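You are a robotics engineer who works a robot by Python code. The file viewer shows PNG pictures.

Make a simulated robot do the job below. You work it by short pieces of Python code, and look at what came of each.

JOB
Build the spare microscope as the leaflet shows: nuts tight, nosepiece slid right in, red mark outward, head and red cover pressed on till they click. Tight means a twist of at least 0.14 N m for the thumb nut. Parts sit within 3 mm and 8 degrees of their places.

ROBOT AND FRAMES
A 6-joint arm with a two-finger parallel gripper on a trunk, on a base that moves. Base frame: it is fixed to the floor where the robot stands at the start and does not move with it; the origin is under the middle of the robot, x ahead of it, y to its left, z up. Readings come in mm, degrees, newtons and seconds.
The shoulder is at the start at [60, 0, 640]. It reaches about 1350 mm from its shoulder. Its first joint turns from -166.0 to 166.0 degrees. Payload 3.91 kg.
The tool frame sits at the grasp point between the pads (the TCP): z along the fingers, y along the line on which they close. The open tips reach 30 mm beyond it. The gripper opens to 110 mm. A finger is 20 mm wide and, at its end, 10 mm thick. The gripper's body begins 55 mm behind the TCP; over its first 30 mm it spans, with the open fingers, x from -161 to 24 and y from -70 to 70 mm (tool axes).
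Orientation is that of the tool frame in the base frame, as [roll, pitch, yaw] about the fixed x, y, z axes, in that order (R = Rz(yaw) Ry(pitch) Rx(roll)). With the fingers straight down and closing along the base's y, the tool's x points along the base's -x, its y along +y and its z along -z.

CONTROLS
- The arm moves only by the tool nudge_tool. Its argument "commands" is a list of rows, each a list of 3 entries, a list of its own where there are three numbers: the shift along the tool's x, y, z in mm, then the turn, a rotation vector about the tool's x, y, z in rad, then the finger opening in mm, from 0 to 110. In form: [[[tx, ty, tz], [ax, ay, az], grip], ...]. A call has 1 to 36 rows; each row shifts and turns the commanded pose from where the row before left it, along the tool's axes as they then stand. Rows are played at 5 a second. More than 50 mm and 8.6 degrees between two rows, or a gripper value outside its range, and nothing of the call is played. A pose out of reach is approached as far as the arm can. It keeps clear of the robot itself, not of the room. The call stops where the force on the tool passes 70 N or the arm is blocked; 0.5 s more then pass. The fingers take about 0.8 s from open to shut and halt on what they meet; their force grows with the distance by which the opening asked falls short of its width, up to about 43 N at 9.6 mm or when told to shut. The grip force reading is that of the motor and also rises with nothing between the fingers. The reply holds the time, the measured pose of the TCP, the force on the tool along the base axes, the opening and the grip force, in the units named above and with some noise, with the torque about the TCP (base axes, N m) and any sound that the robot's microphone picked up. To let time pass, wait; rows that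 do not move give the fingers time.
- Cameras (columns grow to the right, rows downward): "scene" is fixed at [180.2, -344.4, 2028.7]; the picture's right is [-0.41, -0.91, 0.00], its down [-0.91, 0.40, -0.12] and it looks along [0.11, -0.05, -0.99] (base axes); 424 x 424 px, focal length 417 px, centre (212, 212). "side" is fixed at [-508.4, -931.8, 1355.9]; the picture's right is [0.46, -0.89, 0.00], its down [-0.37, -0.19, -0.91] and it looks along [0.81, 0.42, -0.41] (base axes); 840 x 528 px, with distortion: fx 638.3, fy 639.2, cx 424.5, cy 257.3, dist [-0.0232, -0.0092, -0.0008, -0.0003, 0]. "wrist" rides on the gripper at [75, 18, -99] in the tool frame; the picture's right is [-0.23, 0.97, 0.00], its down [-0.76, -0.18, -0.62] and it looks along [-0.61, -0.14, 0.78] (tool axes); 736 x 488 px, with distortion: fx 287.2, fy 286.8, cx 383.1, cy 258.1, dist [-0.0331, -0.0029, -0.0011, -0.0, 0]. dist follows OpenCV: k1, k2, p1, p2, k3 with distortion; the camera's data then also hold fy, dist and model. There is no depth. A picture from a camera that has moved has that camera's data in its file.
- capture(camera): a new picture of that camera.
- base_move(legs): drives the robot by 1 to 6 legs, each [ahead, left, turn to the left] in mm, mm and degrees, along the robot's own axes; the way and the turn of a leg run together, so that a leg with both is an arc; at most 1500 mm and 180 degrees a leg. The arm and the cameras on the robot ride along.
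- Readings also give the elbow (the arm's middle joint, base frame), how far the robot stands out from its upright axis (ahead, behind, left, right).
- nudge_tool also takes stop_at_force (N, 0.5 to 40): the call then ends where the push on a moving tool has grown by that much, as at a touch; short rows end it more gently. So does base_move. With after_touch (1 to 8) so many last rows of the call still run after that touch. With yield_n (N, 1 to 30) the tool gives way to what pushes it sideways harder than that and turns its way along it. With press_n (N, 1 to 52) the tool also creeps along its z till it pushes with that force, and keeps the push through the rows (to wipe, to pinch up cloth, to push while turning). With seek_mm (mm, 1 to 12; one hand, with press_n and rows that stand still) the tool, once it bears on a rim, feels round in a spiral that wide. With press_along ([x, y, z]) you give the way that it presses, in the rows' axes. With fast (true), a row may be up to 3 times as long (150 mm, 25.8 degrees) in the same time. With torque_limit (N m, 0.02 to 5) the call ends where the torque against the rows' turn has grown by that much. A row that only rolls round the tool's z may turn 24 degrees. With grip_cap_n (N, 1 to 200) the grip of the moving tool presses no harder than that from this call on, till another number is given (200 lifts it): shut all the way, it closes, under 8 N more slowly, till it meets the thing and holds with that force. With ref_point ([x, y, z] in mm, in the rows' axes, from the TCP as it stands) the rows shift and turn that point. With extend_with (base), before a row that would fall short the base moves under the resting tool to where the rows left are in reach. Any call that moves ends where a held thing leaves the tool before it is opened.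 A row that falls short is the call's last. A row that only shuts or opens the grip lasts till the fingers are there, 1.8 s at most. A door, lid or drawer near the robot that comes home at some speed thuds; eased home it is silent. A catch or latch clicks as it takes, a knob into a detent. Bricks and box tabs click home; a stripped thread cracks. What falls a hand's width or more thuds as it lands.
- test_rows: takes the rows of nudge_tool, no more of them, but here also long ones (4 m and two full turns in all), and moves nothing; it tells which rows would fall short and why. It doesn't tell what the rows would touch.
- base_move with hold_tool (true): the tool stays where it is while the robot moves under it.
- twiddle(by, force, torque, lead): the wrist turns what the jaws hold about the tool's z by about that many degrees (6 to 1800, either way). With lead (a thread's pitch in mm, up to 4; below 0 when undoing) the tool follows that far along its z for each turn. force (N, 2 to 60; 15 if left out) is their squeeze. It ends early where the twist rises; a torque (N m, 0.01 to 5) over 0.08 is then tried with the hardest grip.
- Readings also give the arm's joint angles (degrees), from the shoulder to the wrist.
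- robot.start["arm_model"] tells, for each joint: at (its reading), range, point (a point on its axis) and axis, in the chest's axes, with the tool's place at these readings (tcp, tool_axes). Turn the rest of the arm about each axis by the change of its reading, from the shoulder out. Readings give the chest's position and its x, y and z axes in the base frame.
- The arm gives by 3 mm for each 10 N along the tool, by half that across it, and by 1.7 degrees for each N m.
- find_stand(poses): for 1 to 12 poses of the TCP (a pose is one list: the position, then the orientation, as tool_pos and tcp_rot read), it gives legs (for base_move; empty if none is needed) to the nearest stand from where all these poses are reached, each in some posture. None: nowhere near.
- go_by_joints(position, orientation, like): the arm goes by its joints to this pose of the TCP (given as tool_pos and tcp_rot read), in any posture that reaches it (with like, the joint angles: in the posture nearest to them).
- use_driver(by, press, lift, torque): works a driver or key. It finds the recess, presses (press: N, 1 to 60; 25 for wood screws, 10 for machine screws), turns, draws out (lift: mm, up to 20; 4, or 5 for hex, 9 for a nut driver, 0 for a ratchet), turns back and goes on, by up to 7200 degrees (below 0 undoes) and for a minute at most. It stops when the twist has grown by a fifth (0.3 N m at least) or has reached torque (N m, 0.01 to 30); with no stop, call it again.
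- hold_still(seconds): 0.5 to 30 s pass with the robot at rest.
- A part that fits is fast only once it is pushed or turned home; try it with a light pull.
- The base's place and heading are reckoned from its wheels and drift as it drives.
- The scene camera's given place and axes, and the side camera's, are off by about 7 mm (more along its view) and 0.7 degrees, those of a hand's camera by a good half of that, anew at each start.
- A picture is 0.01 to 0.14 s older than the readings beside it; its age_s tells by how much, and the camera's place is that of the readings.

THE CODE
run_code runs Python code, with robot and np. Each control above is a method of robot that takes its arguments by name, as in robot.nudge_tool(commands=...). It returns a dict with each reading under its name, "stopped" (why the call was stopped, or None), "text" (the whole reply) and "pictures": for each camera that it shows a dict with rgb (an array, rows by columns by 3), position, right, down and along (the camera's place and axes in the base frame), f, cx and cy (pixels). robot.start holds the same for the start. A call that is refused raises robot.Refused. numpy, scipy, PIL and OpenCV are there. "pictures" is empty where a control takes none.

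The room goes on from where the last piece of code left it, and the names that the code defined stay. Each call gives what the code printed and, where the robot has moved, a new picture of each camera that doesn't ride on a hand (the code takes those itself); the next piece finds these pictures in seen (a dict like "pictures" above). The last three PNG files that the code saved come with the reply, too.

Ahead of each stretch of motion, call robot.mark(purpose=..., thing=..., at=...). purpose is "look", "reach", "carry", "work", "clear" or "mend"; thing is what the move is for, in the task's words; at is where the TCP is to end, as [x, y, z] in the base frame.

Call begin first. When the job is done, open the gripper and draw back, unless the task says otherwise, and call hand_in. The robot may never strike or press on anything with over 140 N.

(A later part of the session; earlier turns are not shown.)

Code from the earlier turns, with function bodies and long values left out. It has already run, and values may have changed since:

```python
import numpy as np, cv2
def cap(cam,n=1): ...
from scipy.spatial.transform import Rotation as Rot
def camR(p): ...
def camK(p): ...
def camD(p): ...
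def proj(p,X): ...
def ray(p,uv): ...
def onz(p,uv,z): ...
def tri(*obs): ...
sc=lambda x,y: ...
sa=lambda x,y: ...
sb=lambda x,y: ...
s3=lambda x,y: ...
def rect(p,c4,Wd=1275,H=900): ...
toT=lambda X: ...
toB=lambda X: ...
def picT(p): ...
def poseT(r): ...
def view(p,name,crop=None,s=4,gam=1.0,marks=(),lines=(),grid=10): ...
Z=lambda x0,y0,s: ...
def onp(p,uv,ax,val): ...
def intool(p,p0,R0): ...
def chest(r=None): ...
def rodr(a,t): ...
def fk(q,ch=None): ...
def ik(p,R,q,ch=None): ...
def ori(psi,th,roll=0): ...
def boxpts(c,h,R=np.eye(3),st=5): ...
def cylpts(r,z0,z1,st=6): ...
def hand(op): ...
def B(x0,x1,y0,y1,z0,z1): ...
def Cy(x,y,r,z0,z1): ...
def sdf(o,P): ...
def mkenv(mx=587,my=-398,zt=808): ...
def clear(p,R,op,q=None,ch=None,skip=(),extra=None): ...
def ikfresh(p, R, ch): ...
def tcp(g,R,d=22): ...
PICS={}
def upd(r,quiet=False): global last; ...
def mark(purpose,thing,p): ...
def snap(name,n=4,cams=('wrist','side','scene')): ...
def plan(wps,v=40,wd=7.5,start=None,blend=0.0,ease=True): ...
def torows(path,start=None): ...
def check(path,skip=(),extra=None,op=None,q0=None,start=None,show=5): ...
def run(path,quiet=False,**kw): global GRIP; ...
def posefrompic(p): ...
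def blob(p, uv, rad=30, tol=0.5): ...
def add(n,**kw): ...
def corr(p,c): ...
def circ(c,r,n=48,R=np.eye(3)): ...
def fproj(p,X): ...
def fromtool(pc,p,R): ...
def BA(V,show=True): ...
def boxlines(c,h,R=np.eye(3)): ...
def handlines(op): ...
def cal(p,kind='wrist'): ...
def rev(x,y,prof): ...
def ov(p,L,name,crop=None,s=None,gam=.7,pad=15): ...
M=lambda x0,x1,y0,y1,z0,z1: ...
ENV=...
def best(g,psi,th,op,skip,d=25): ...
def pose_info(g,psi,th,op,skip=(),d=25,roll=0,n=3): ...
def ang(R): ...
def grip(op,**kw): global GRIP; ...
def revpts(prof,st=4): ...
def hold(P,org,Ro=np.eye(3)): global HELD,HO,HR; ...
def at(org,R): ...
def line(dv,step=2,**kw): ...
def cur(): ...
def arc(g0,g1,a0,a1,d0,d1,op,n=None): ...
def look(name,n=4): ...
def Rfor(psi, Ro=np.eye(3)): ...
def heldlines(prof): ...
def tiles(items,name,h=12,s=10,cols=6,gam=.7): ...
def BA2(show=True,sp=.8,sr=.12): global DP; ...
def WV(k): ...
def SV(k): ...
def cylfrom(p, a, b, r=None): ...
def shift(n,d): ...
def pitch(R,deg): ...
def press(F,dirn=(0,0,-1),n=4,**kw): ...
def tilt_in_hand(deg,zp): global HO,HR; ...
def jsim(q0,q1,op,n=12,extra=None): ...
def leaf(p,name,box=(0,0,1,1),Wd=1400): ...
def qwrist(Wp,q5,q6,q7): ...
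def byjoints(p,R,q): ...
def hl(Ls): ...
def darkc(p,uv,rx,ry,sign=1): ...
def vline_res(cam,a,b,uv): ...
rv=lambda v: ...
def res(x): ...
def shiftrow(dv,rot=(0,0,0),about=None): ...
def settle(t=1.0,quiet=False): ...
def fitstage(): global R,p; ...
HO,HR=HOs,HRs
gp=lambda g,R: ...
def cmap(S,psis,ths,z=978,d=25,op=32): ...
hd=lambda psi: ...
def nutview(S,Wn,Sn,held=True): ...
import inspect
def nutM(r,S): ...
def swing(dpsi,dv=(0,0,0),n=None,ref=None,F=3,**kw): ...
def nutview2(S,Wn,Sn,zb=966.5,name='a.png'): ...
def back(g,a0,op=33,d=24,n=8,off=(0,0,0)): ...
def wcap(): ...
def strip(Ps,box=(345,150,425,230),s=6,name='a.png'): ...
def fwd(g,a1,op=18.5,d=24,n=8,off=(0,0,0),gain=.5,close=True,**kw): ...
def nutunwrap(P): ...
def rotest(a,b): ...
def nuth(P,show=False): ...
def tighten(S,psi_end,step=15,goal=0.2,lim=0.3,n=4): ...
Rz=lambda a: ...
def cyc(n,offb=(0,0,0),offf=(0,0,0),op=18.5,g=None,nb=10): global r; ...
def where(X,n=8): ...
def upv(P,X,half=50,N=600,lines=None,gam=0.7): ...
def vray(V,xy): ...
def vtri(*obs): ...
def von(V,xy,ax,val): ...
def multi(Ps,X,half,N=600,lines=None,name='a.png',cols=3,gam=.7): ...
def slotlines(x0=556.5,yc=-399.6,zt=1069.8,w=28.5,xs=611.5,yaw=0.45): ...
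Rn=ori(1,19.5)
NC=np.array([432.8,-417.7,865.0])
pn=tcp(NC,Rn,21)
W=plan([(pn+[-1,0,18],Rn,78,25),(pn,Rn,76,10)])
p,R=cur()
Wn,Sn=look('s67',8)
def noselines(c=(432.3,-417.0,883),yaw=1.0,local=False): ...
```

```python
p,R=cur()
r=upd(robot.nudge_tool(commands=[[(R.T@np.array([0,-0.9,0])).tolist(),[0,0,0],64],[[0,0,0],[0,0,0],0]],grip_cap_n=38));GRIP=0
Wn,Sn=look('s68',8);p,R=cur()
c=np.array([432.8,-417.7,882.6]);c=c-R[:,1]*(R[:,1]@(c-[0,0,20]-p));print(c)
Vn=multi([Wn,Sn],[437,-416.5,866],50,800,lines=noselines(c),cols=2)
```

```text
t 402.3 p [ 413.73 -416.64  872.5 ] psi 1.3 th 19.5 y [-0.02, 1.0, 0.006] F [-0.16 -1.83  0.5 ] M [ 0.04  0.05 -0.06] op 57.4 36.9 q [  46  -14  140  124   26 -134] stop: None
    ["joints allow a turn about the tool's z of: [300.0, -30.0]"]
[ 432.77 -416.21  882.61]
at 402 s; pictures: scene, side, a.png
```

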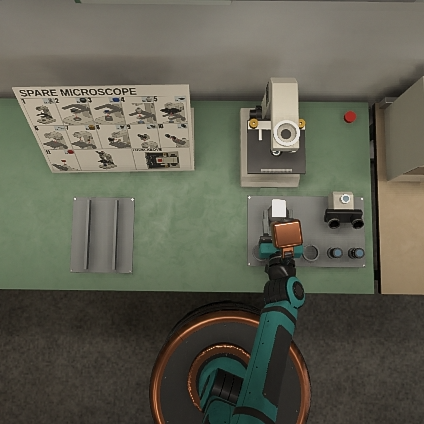

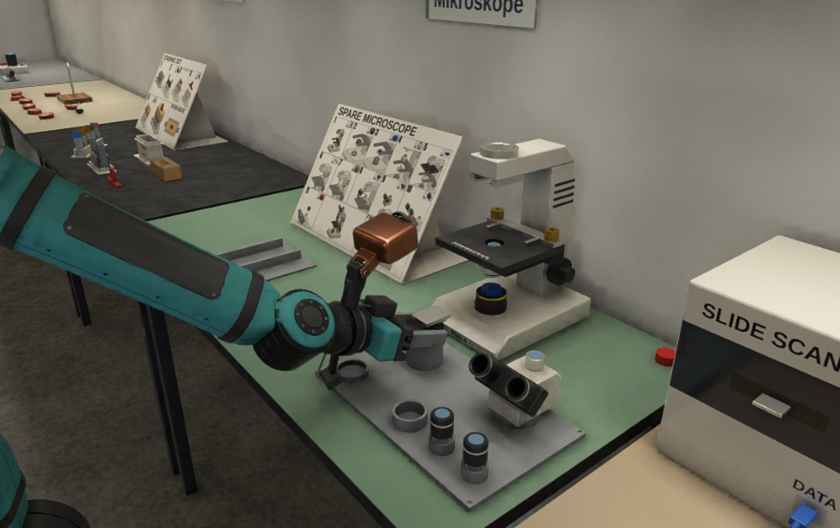

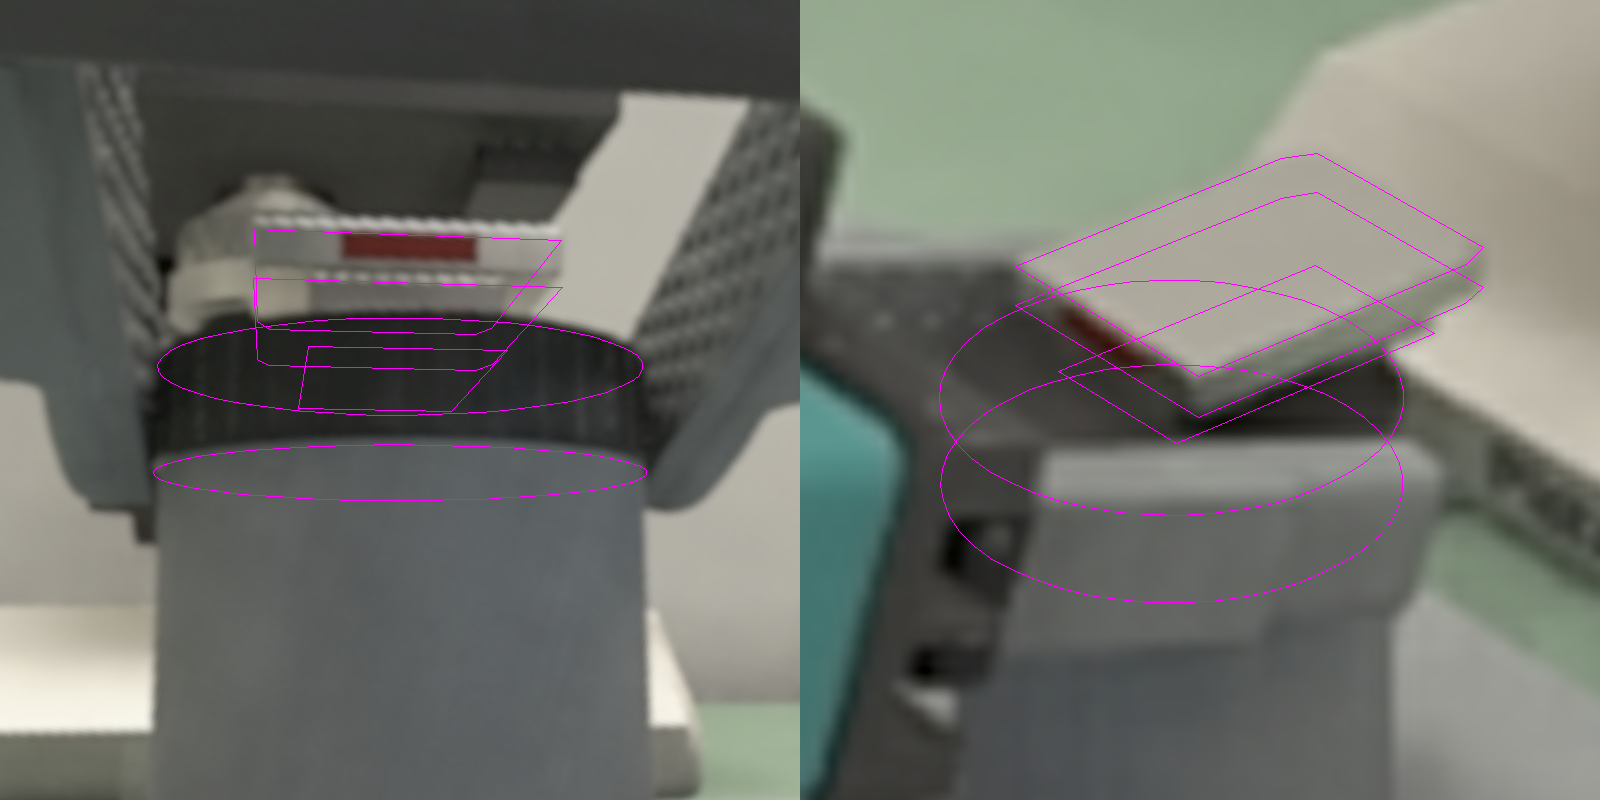

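```python
c[2]=884.1
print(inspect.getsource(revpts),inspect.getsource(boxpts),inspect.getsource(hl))
NOSE=np.vstack([np.vstack([np.linspace(l[i],l[i+1],6) for i in range(len(l)-1)]) if len(l)<10 else l for l in noselines(local=True)]+[circ([0,0,z],24) for z in (-40,-55,-74)])
hold(NOSE,c,rv([0,0,1.0]))
del ENV['noseT'];ENV['cup']=Cy(432.5,-417.3,29,806,856);del ENV['nose']
mark('carry','nosepiece',at([575,-399,1070],R))
r=line([0,-.5,16],4,stop_at_force=14)
if not r['stopped']: r=line([0,0,46],12)
Wn,Sn=look('s69',8);p,R=cur()
Vn=multi([Wn,Sn],p+R@HO-[0,0,35],60,800,lines=hl(noselines(local=True)),cols=2)
```

```text
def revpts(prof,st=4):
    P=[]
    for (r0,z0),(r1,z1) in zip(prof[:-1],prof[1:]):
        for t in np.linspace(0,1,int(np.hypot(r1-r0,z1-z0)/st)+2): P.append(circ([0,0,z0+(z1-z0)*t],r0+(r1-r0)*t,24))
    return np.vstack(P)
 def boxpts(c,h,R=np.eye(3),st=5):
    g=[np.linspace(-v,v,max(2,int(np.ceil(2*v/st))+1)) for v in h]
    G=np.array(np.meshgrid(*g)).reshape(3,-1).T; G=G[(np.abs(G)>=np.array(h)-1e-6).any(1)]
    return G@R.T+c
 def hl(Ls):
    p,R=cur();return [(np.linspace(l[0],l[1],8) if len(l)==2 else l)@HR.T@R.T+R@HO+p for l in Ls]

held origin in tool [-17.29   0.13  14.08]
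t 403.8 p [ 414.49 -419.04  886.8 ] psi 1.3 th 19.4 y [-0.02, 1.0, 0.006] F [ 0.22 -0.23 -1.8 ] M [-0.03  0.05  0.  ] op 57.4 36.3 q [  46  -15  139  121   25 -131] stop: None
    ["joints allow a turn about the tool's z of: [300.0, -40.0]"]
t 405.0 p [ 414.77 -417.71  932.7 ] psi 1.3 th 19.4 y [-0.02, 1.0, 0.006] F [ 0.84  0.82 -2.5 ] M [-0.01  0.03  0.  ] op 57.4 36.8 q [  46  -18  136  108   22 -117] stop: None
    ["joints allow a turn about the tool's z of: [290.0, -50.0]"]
at 405 s; pictures: scene, side, a.png
```

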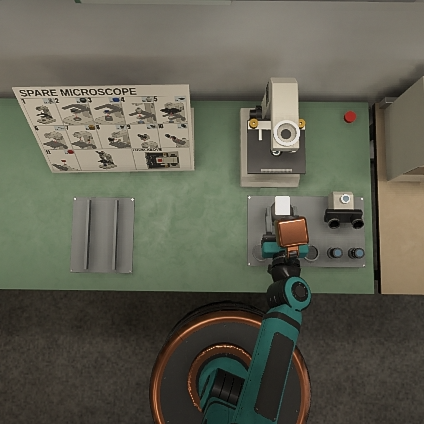

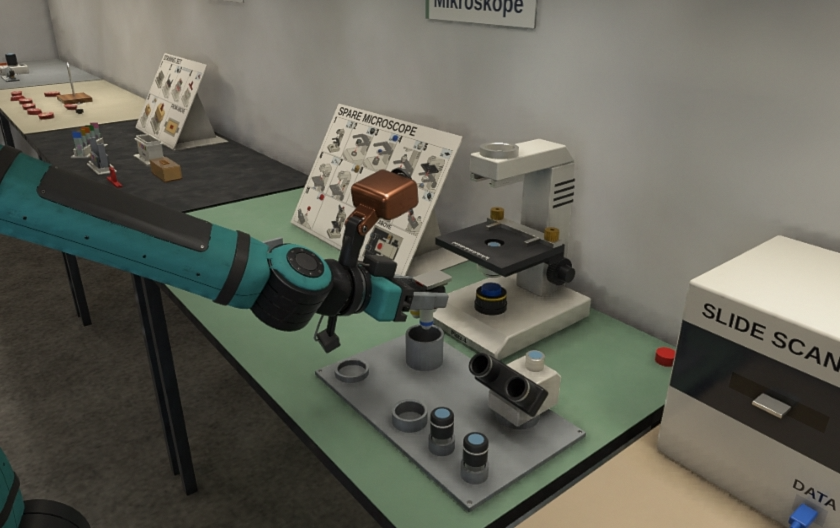

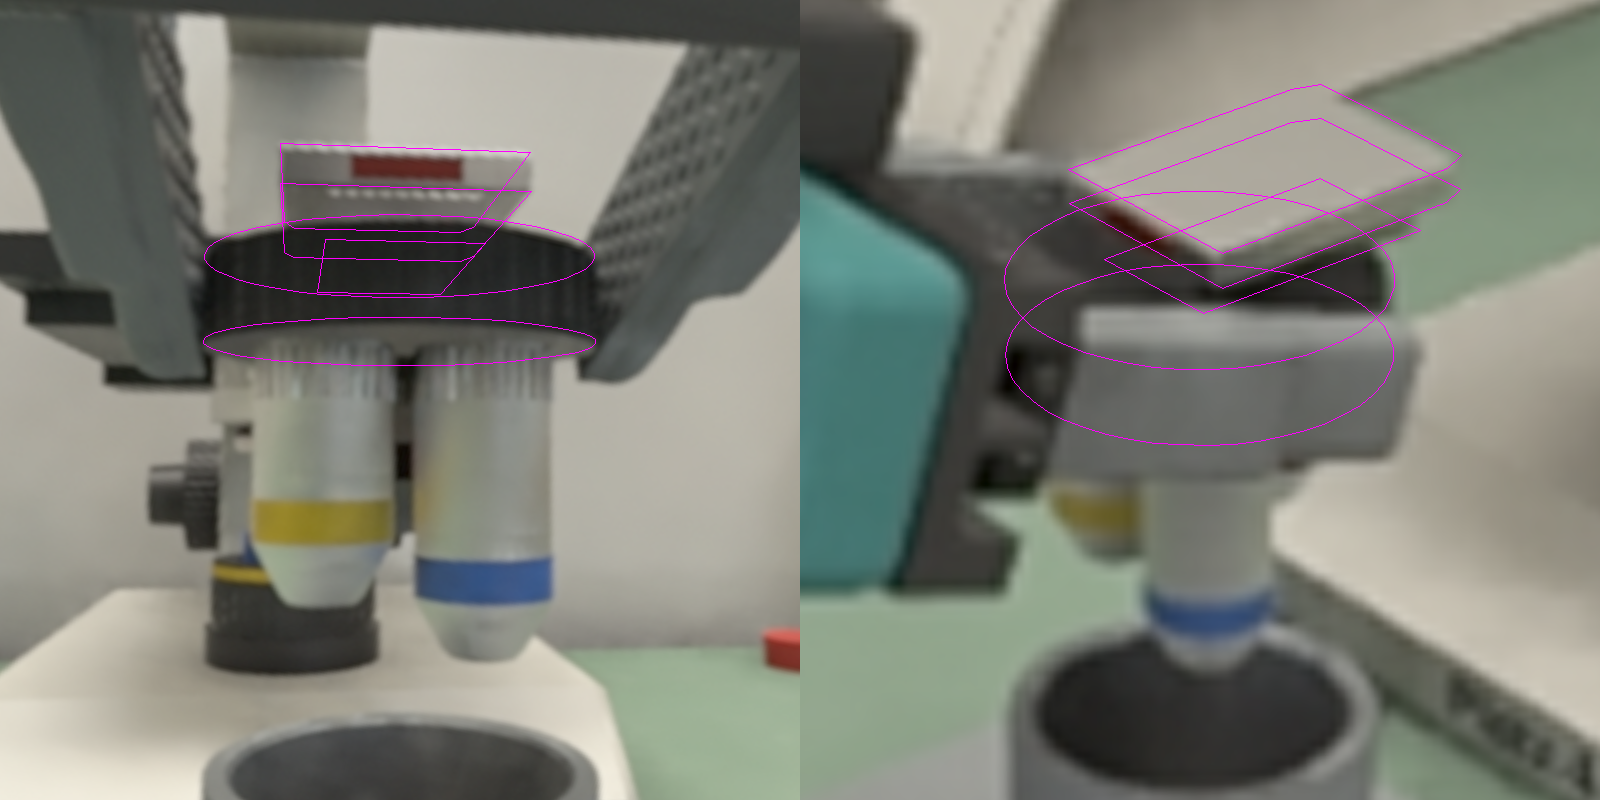

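```python
HO=HO+R.T@np.array([0,0,-.4])
Rp=rv([0,0,0.45])@HR.T
W=plan([(at([455,-410,1010],Rp),Rp,0),(at([492,-399.5,1036],Rp),Rp,0,22)],v=35,blend=.8)
check(W,extra=HELD,op=58)
r=run(W)
Wn,Sn=look('s70',10);p,R=cur();print(p+R@HO,Rot.from_matrix(R@HR).as_rotvec(degrees=True))
Vs=multi([Wn,Sn],[545,-399,1060],45,900,lines=hl(noselines(local=True))+slotlines(),cols=2)
```

```text
rows 6 qmin [  40.  -18.  124.   84.   16. -117.] qmax [ 46. -15. 136. 108.  22. -89.] end [ 40. -15. 124.  84.  16. -89.] maxstep 8.0 
  clear [(13.4, 5, 'held', 'stageS'), (21.1, 0, 'held', 'cup'), (35.6, 5, 'held', 'rails'), (42.3, 5, 'held', 'over'), (49.0, 5, 'held', 'forkR')]
t 406.6 p [ 471.72 -399.45 1023.  ] psi 0.9 th 19.1 y [-0.013, 1.0, 0.007] F [-0.38  0.6  -2.6 ] M [-0.01  0.05 -0.03] op 57.4 36.6 q [ 40 -16 124  85  16 -90] stop: None
    ["joints allow a turn about the tool's z of: [260.0, -80.0]"]
[ 490.68 -399.17 1034.33] [ 0.09 -0.4   0.58]
at 407 s; pictures: scene, side, a.png
```

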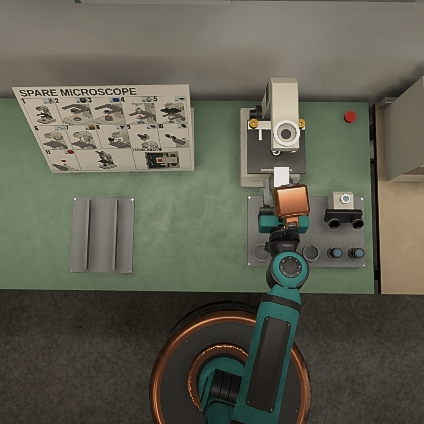

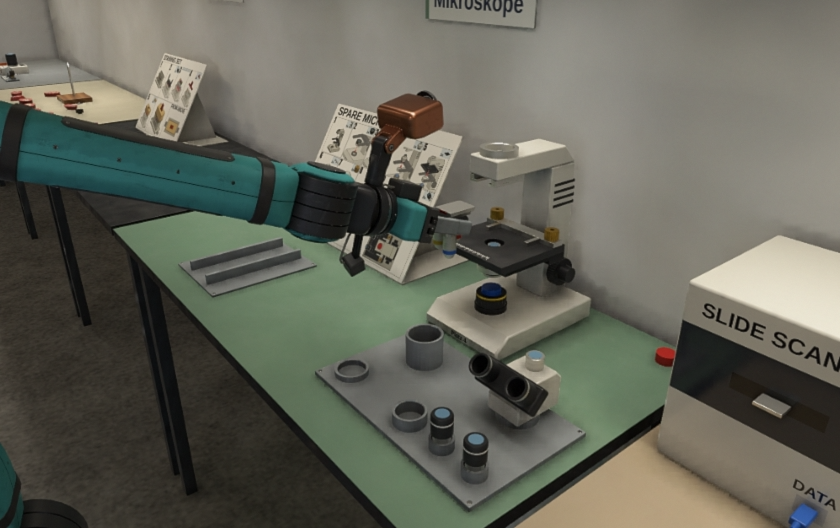

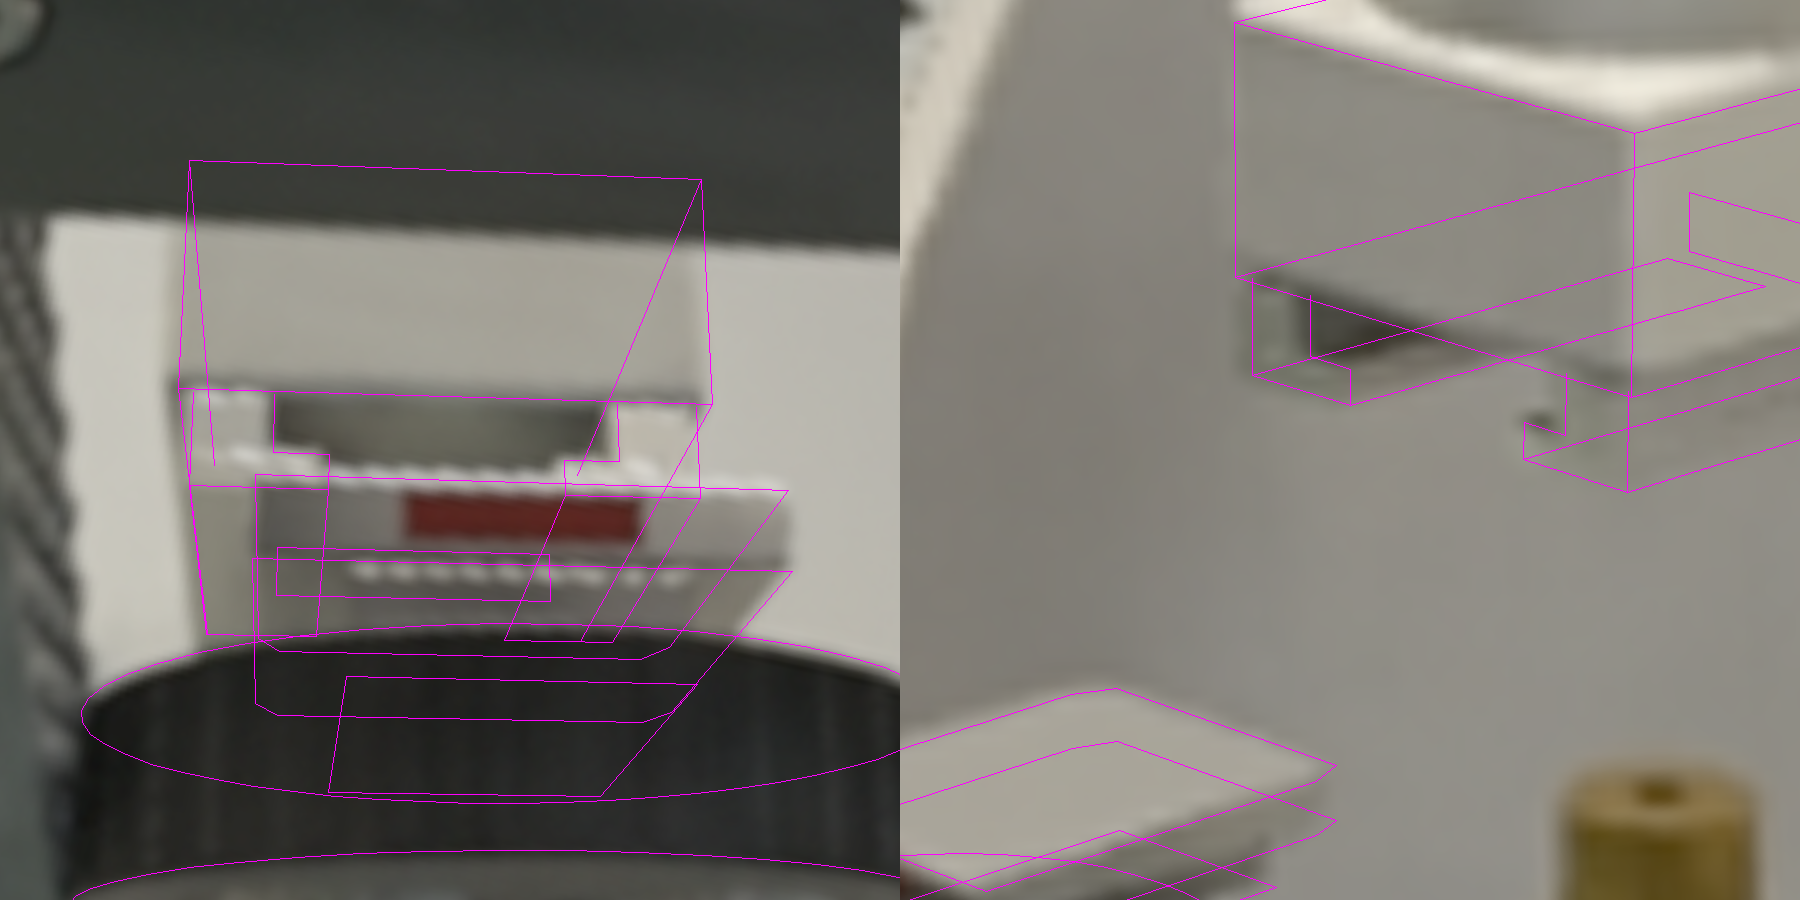

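```python
SL=lambda:slotlines(yc=-398.7,zt=1070.6)
W=plan([(at([508,-399.1,1067],Rp),Rp,0,16),(at([514.5,-399.0,1070.3],Rp),Rp,0,6)])
check(W,extra=HELD,op=58)
r=run(W)
Wn,Sn=look('s71',12);p,R=cur();print(p+R@HO,Rot.from_matrix(R@HR).as_rotvec(degrees=True))
Vs=multi([Wn,Sn],[550,-399,1063],35,900,lines=hl(noselines(local=True))+SL(),cols=2)
Vs=multi([Wn,Sn],[550,-399,1063],35,900,cols=2,name='b.png',gam=1)
```

```text
rows 5 qmin [ 40. -16. 119.  72.  16. -90.] qmax [ 40. -14. 124.  85.  16. -76.] end [ 40. -14. 119.  72.  16. -76.] maxstep 5.0 
  clear [(3.3, 4, 'held', 'over'), (4.4, 4, 'held', 'rails'), (13.5, 0, 'held', 'stageS'), (29.2, 4, 'fing', 'rails'), (30.1, 4, 'held', 'topring')]
t 408.0 p [ 496.66 -398.96 1060.4 ] psi 0.6 th 20.0 y [-0.011, 1.0, -0.001] F [-0.32 -0.26 -2.6 ] M [-0.02  0.04 -0.02] op 57.4 36.5 q [ 39 -14 119  69  16 -74] stop: None
    ["joints allow a turn about the tool's z of: [240.0, -100.0]"]
[ 515.8  -398.62 1071.43] [-0.41  0.5   0.47]
at 408 s; pictures: scene, side, a.png, b.png
```

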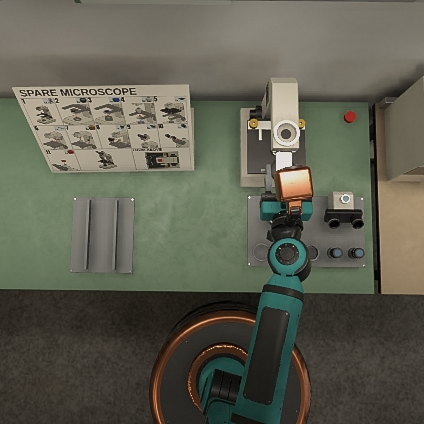

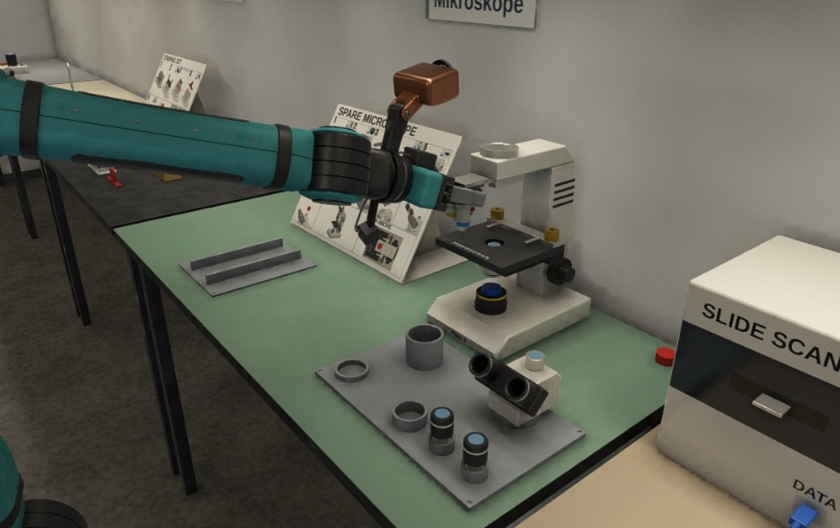

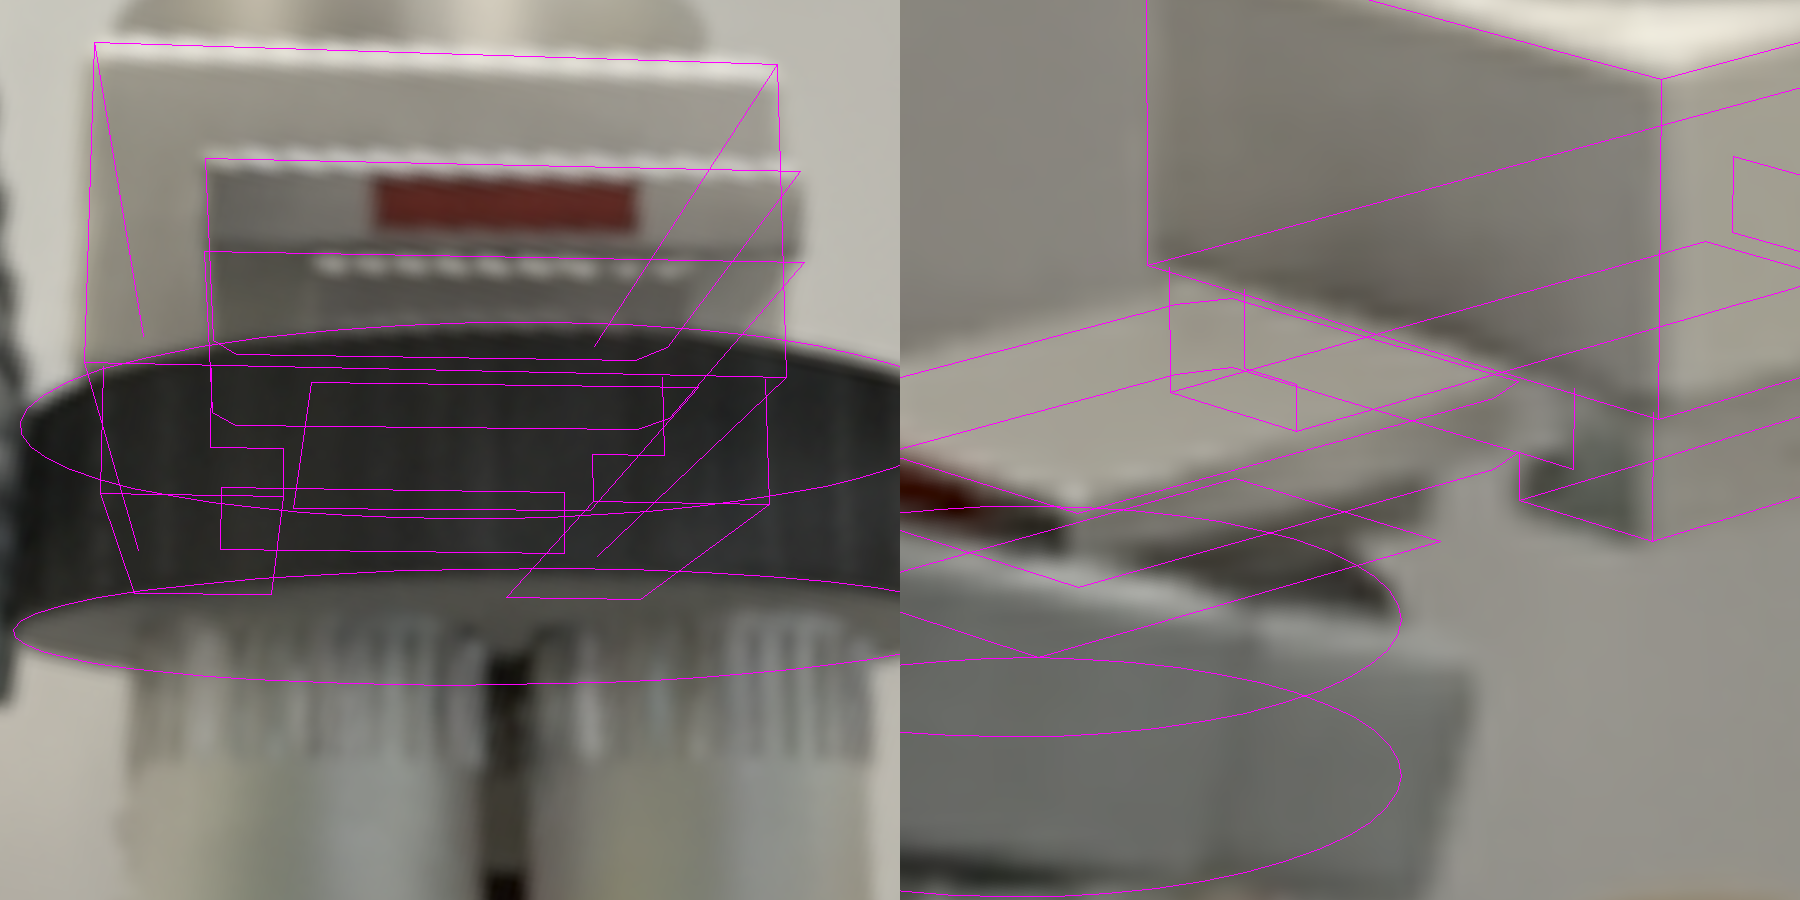

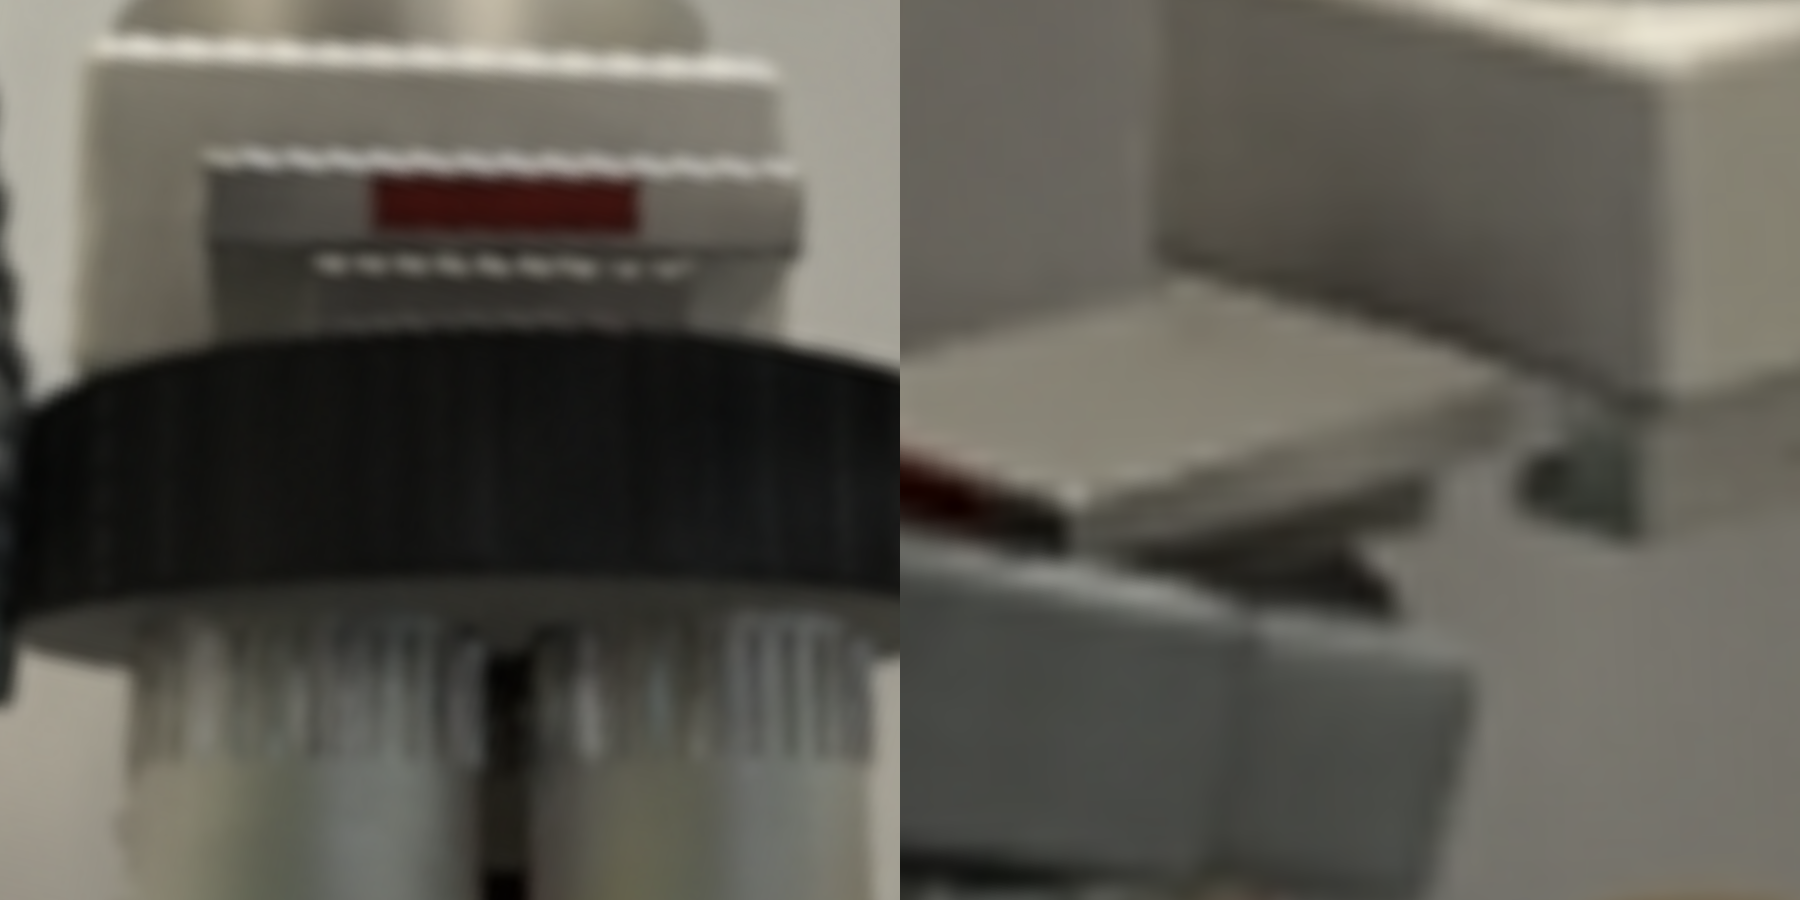

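```python
dx=hd(0.45)
def pmove(F,dirn,dvs,**kw):
    p,R=cur();return upd(robot.nudge_tool(commands=[[(R.T@np.array(d,float)).tolist(),[0,0,0],GRIP] for d in dvs],press_n=F,press_along=(R.T@np.array(dirn,float)).tolist(),**kw))
def po():
    p,R=cur();print('   held',p+R@HO,Rot.from_matrix(R@HR).as_rotvec(degrees=True));return p+R@HO
O3=[0,0,0]
mark('work','nosepiece',at([574.5,-398.6,1070],Rp))
r=pmove(3,dx,[[0,0,-.7]]+[O3]*7);po()
Wn,Sn=look('s72',12)
Vs=multi([Wn,Sn],[550,-399,1063],35,900,lines=hl(noselines(local=True))+SL(),cols=2)
```

```text
t 409.7 p [ 498.74 -399.66 1060.7 ] psi 0.5 th 19.9 y [-0.009, 1.0, -0.003] F [-3.59 -0.32 -3.3 ] M [-0.04  0.05  0.04] op 57.4 36.7 q [ 39 -14 119  69  16 -74] stop: None
    ['mean force: [-1.49, 0.47, -2.82]', "joints allow a turn about the tool's z of: [250.0, -100.0]"]
   held [ 517.86 -399.33 1071.77] [-0.51  0.4   0.39]
at 410 s; pictures: scene, side, a.png
```

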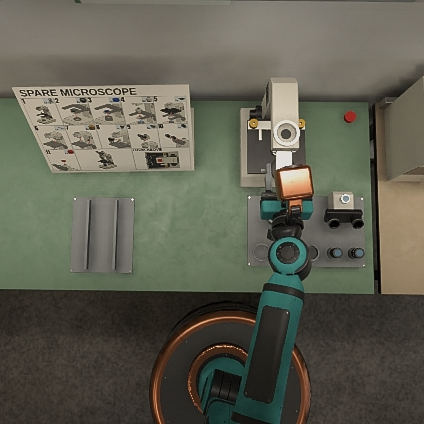

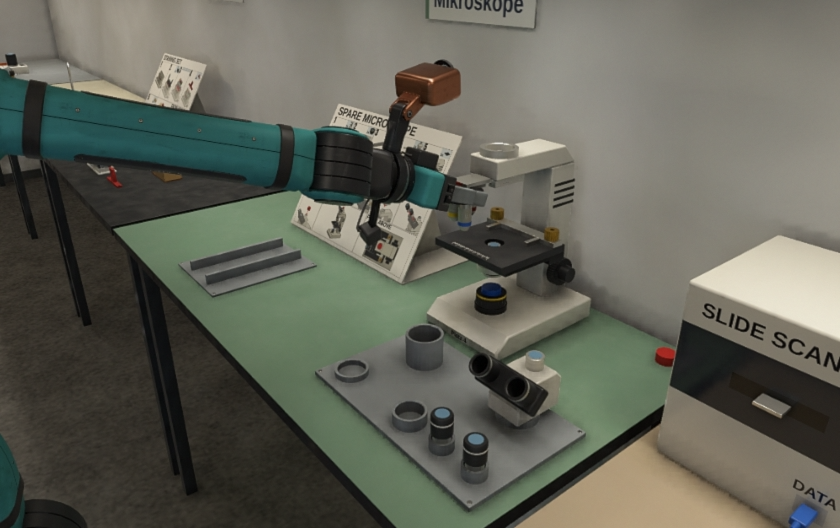

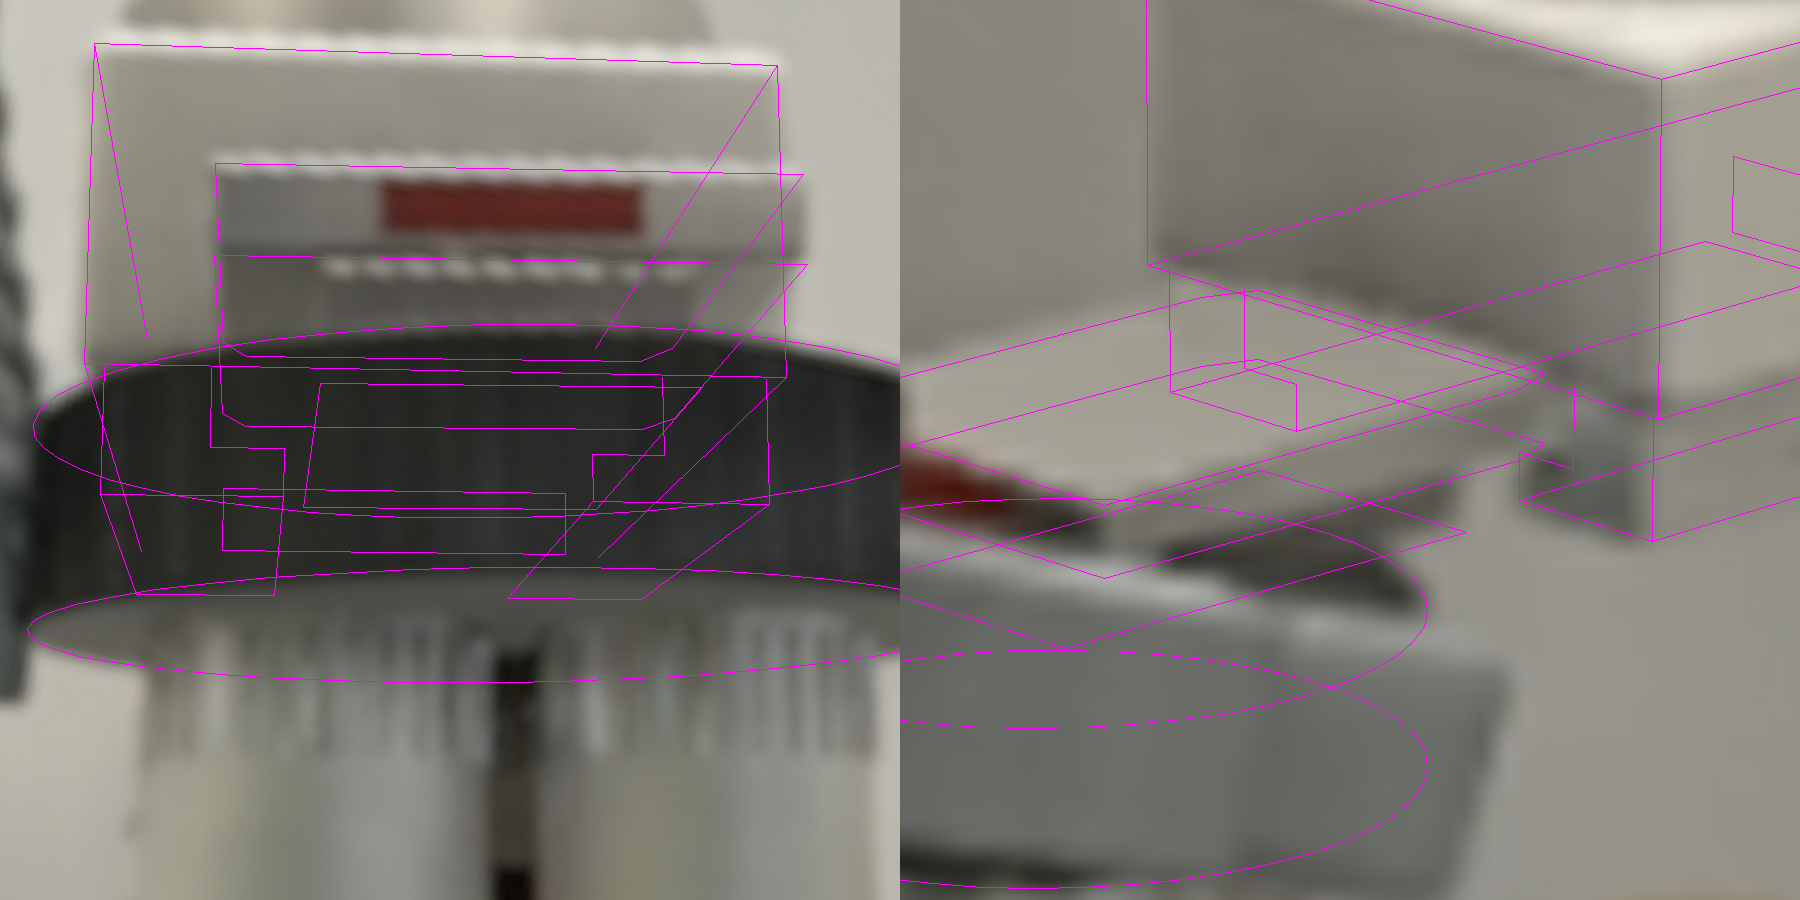

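```python
r=pmove(3,dx,[[0,.08,-.25]]*5+[O3]*2);po()
Wn,Sn=look('s73',12)
Vs=multi([Wn,Sn],[550,-399,1063],35,900,lines=hl(noselines(local=True))+SL(),cols=2)
```

```text
t 411.3 p [ 498.35 -398.08 1058.6 ] psi 0.6 th 19.8 y [-0.011, 1.0, -0.002] F [-3.   -0.16 -2.2 ] M [ 0.03 -0.01  0.09] op 57.4 36.6 q [ 39 -14 119  70  16 -75] stop: None
    ['mean force: [-2.93, 1.66, -1.81]', "joints allow a turn about the tool's z of: [250.0, -100.0]"]
   held [ 517.45 -397.73 1069.7 ] [-0.44  0.3   0.48]
at 411 s; pictures: scene, side, a.png
```

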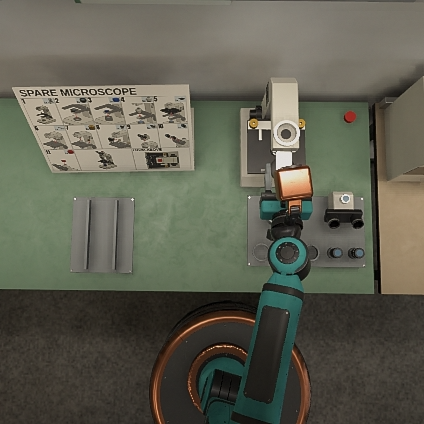

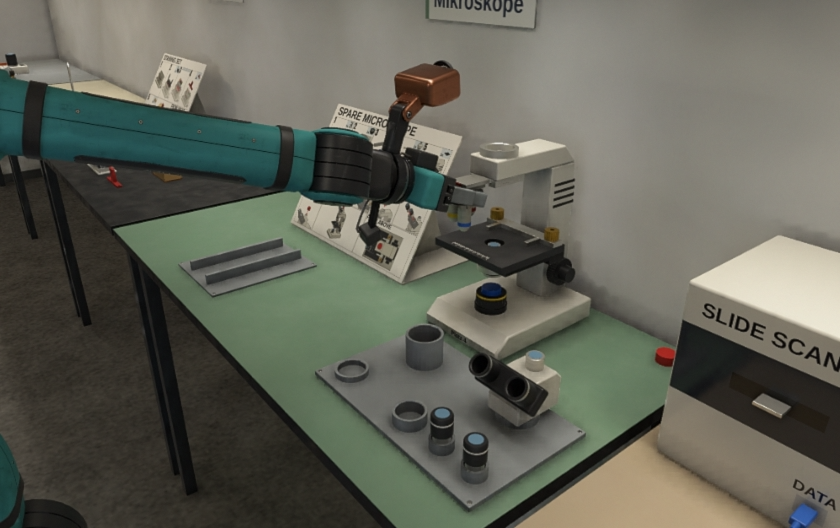

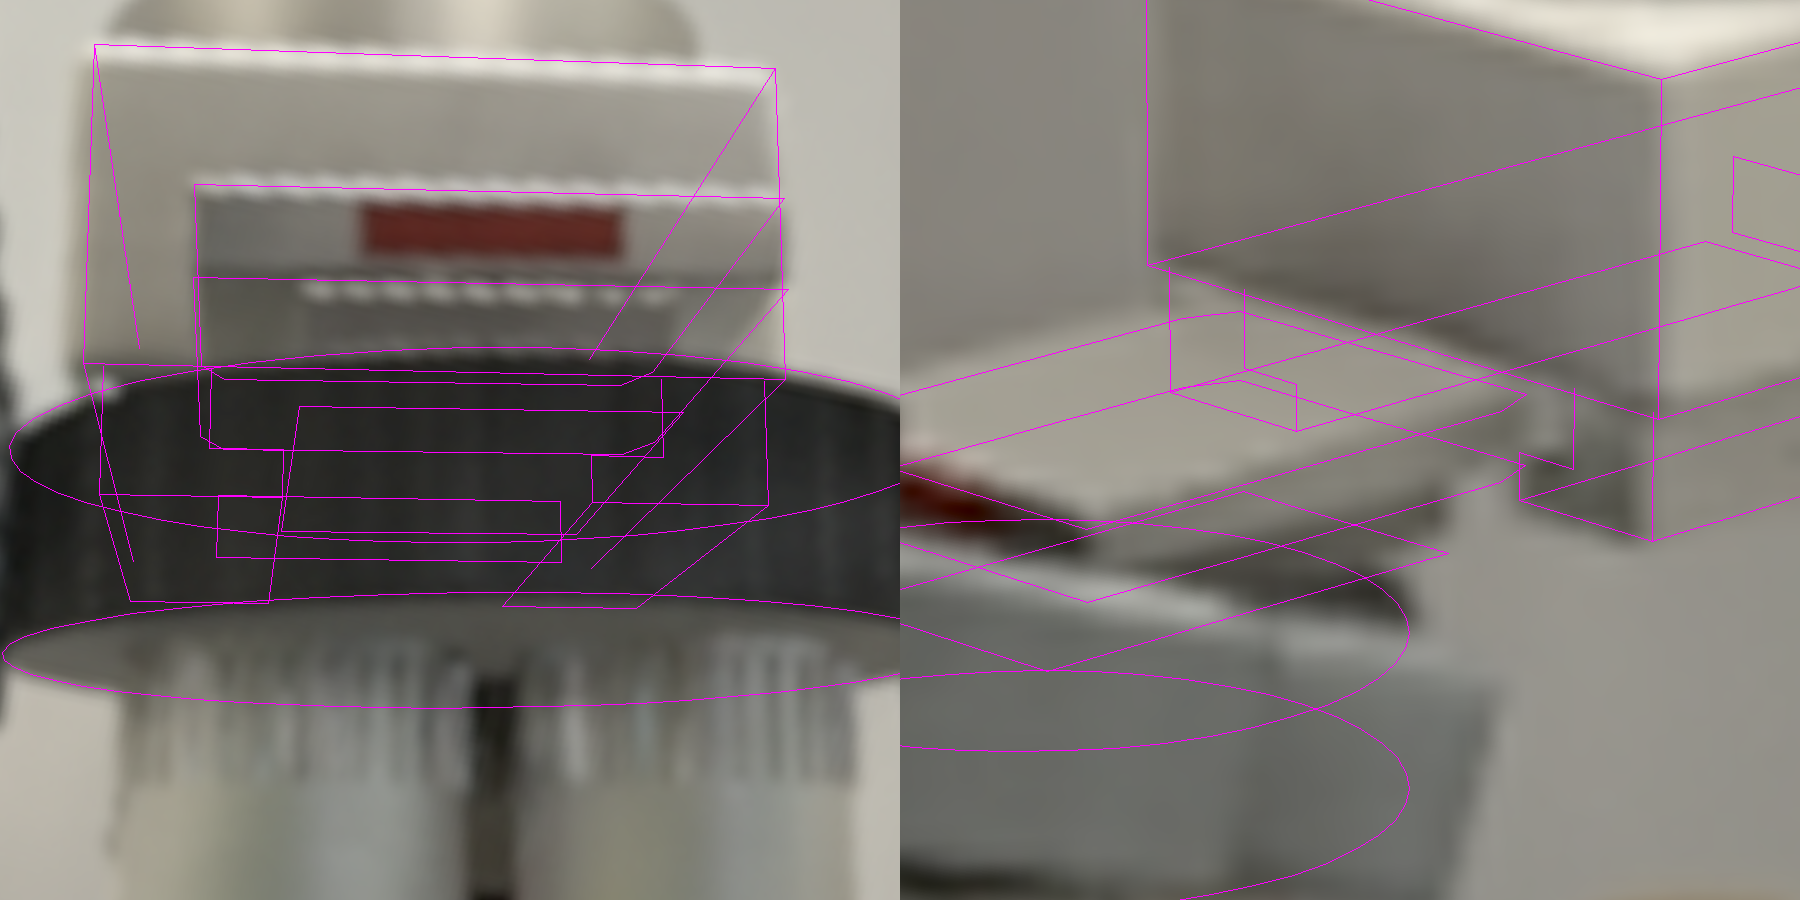

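```python
r=pmove(3,dx,[[0,.05,-.16]]*5+[O3]*2);po()
Wn,Sn=look('s74',12)
Vs=multi([Wn,Sn],[550,-399,1063],35,900,lines=hl(noselines(local=True))+SL(),cols=2)
```

```text
t 412.9 p [ 499.45 -398.57 1057.2 ] psi 0.7 th 19.8 y [-0.012, 1.0, -0.001] F [-4.13  0.86 -1.7 ] M [ 0.03 -0.05  0.08] op 57.4 36.3 q [ 39 -14 119  71  15 -75] stop: None
    ['mean force: [-2.57, 0.92, -1.77]', "joints allow a turn about the tool's z of: [250.0, -100.0]"]
   held [ 518.55 -398.2  1068.3 ] [-0.37  0.3   0.56]
at 413 s; pictures: scene, side, a.png
```

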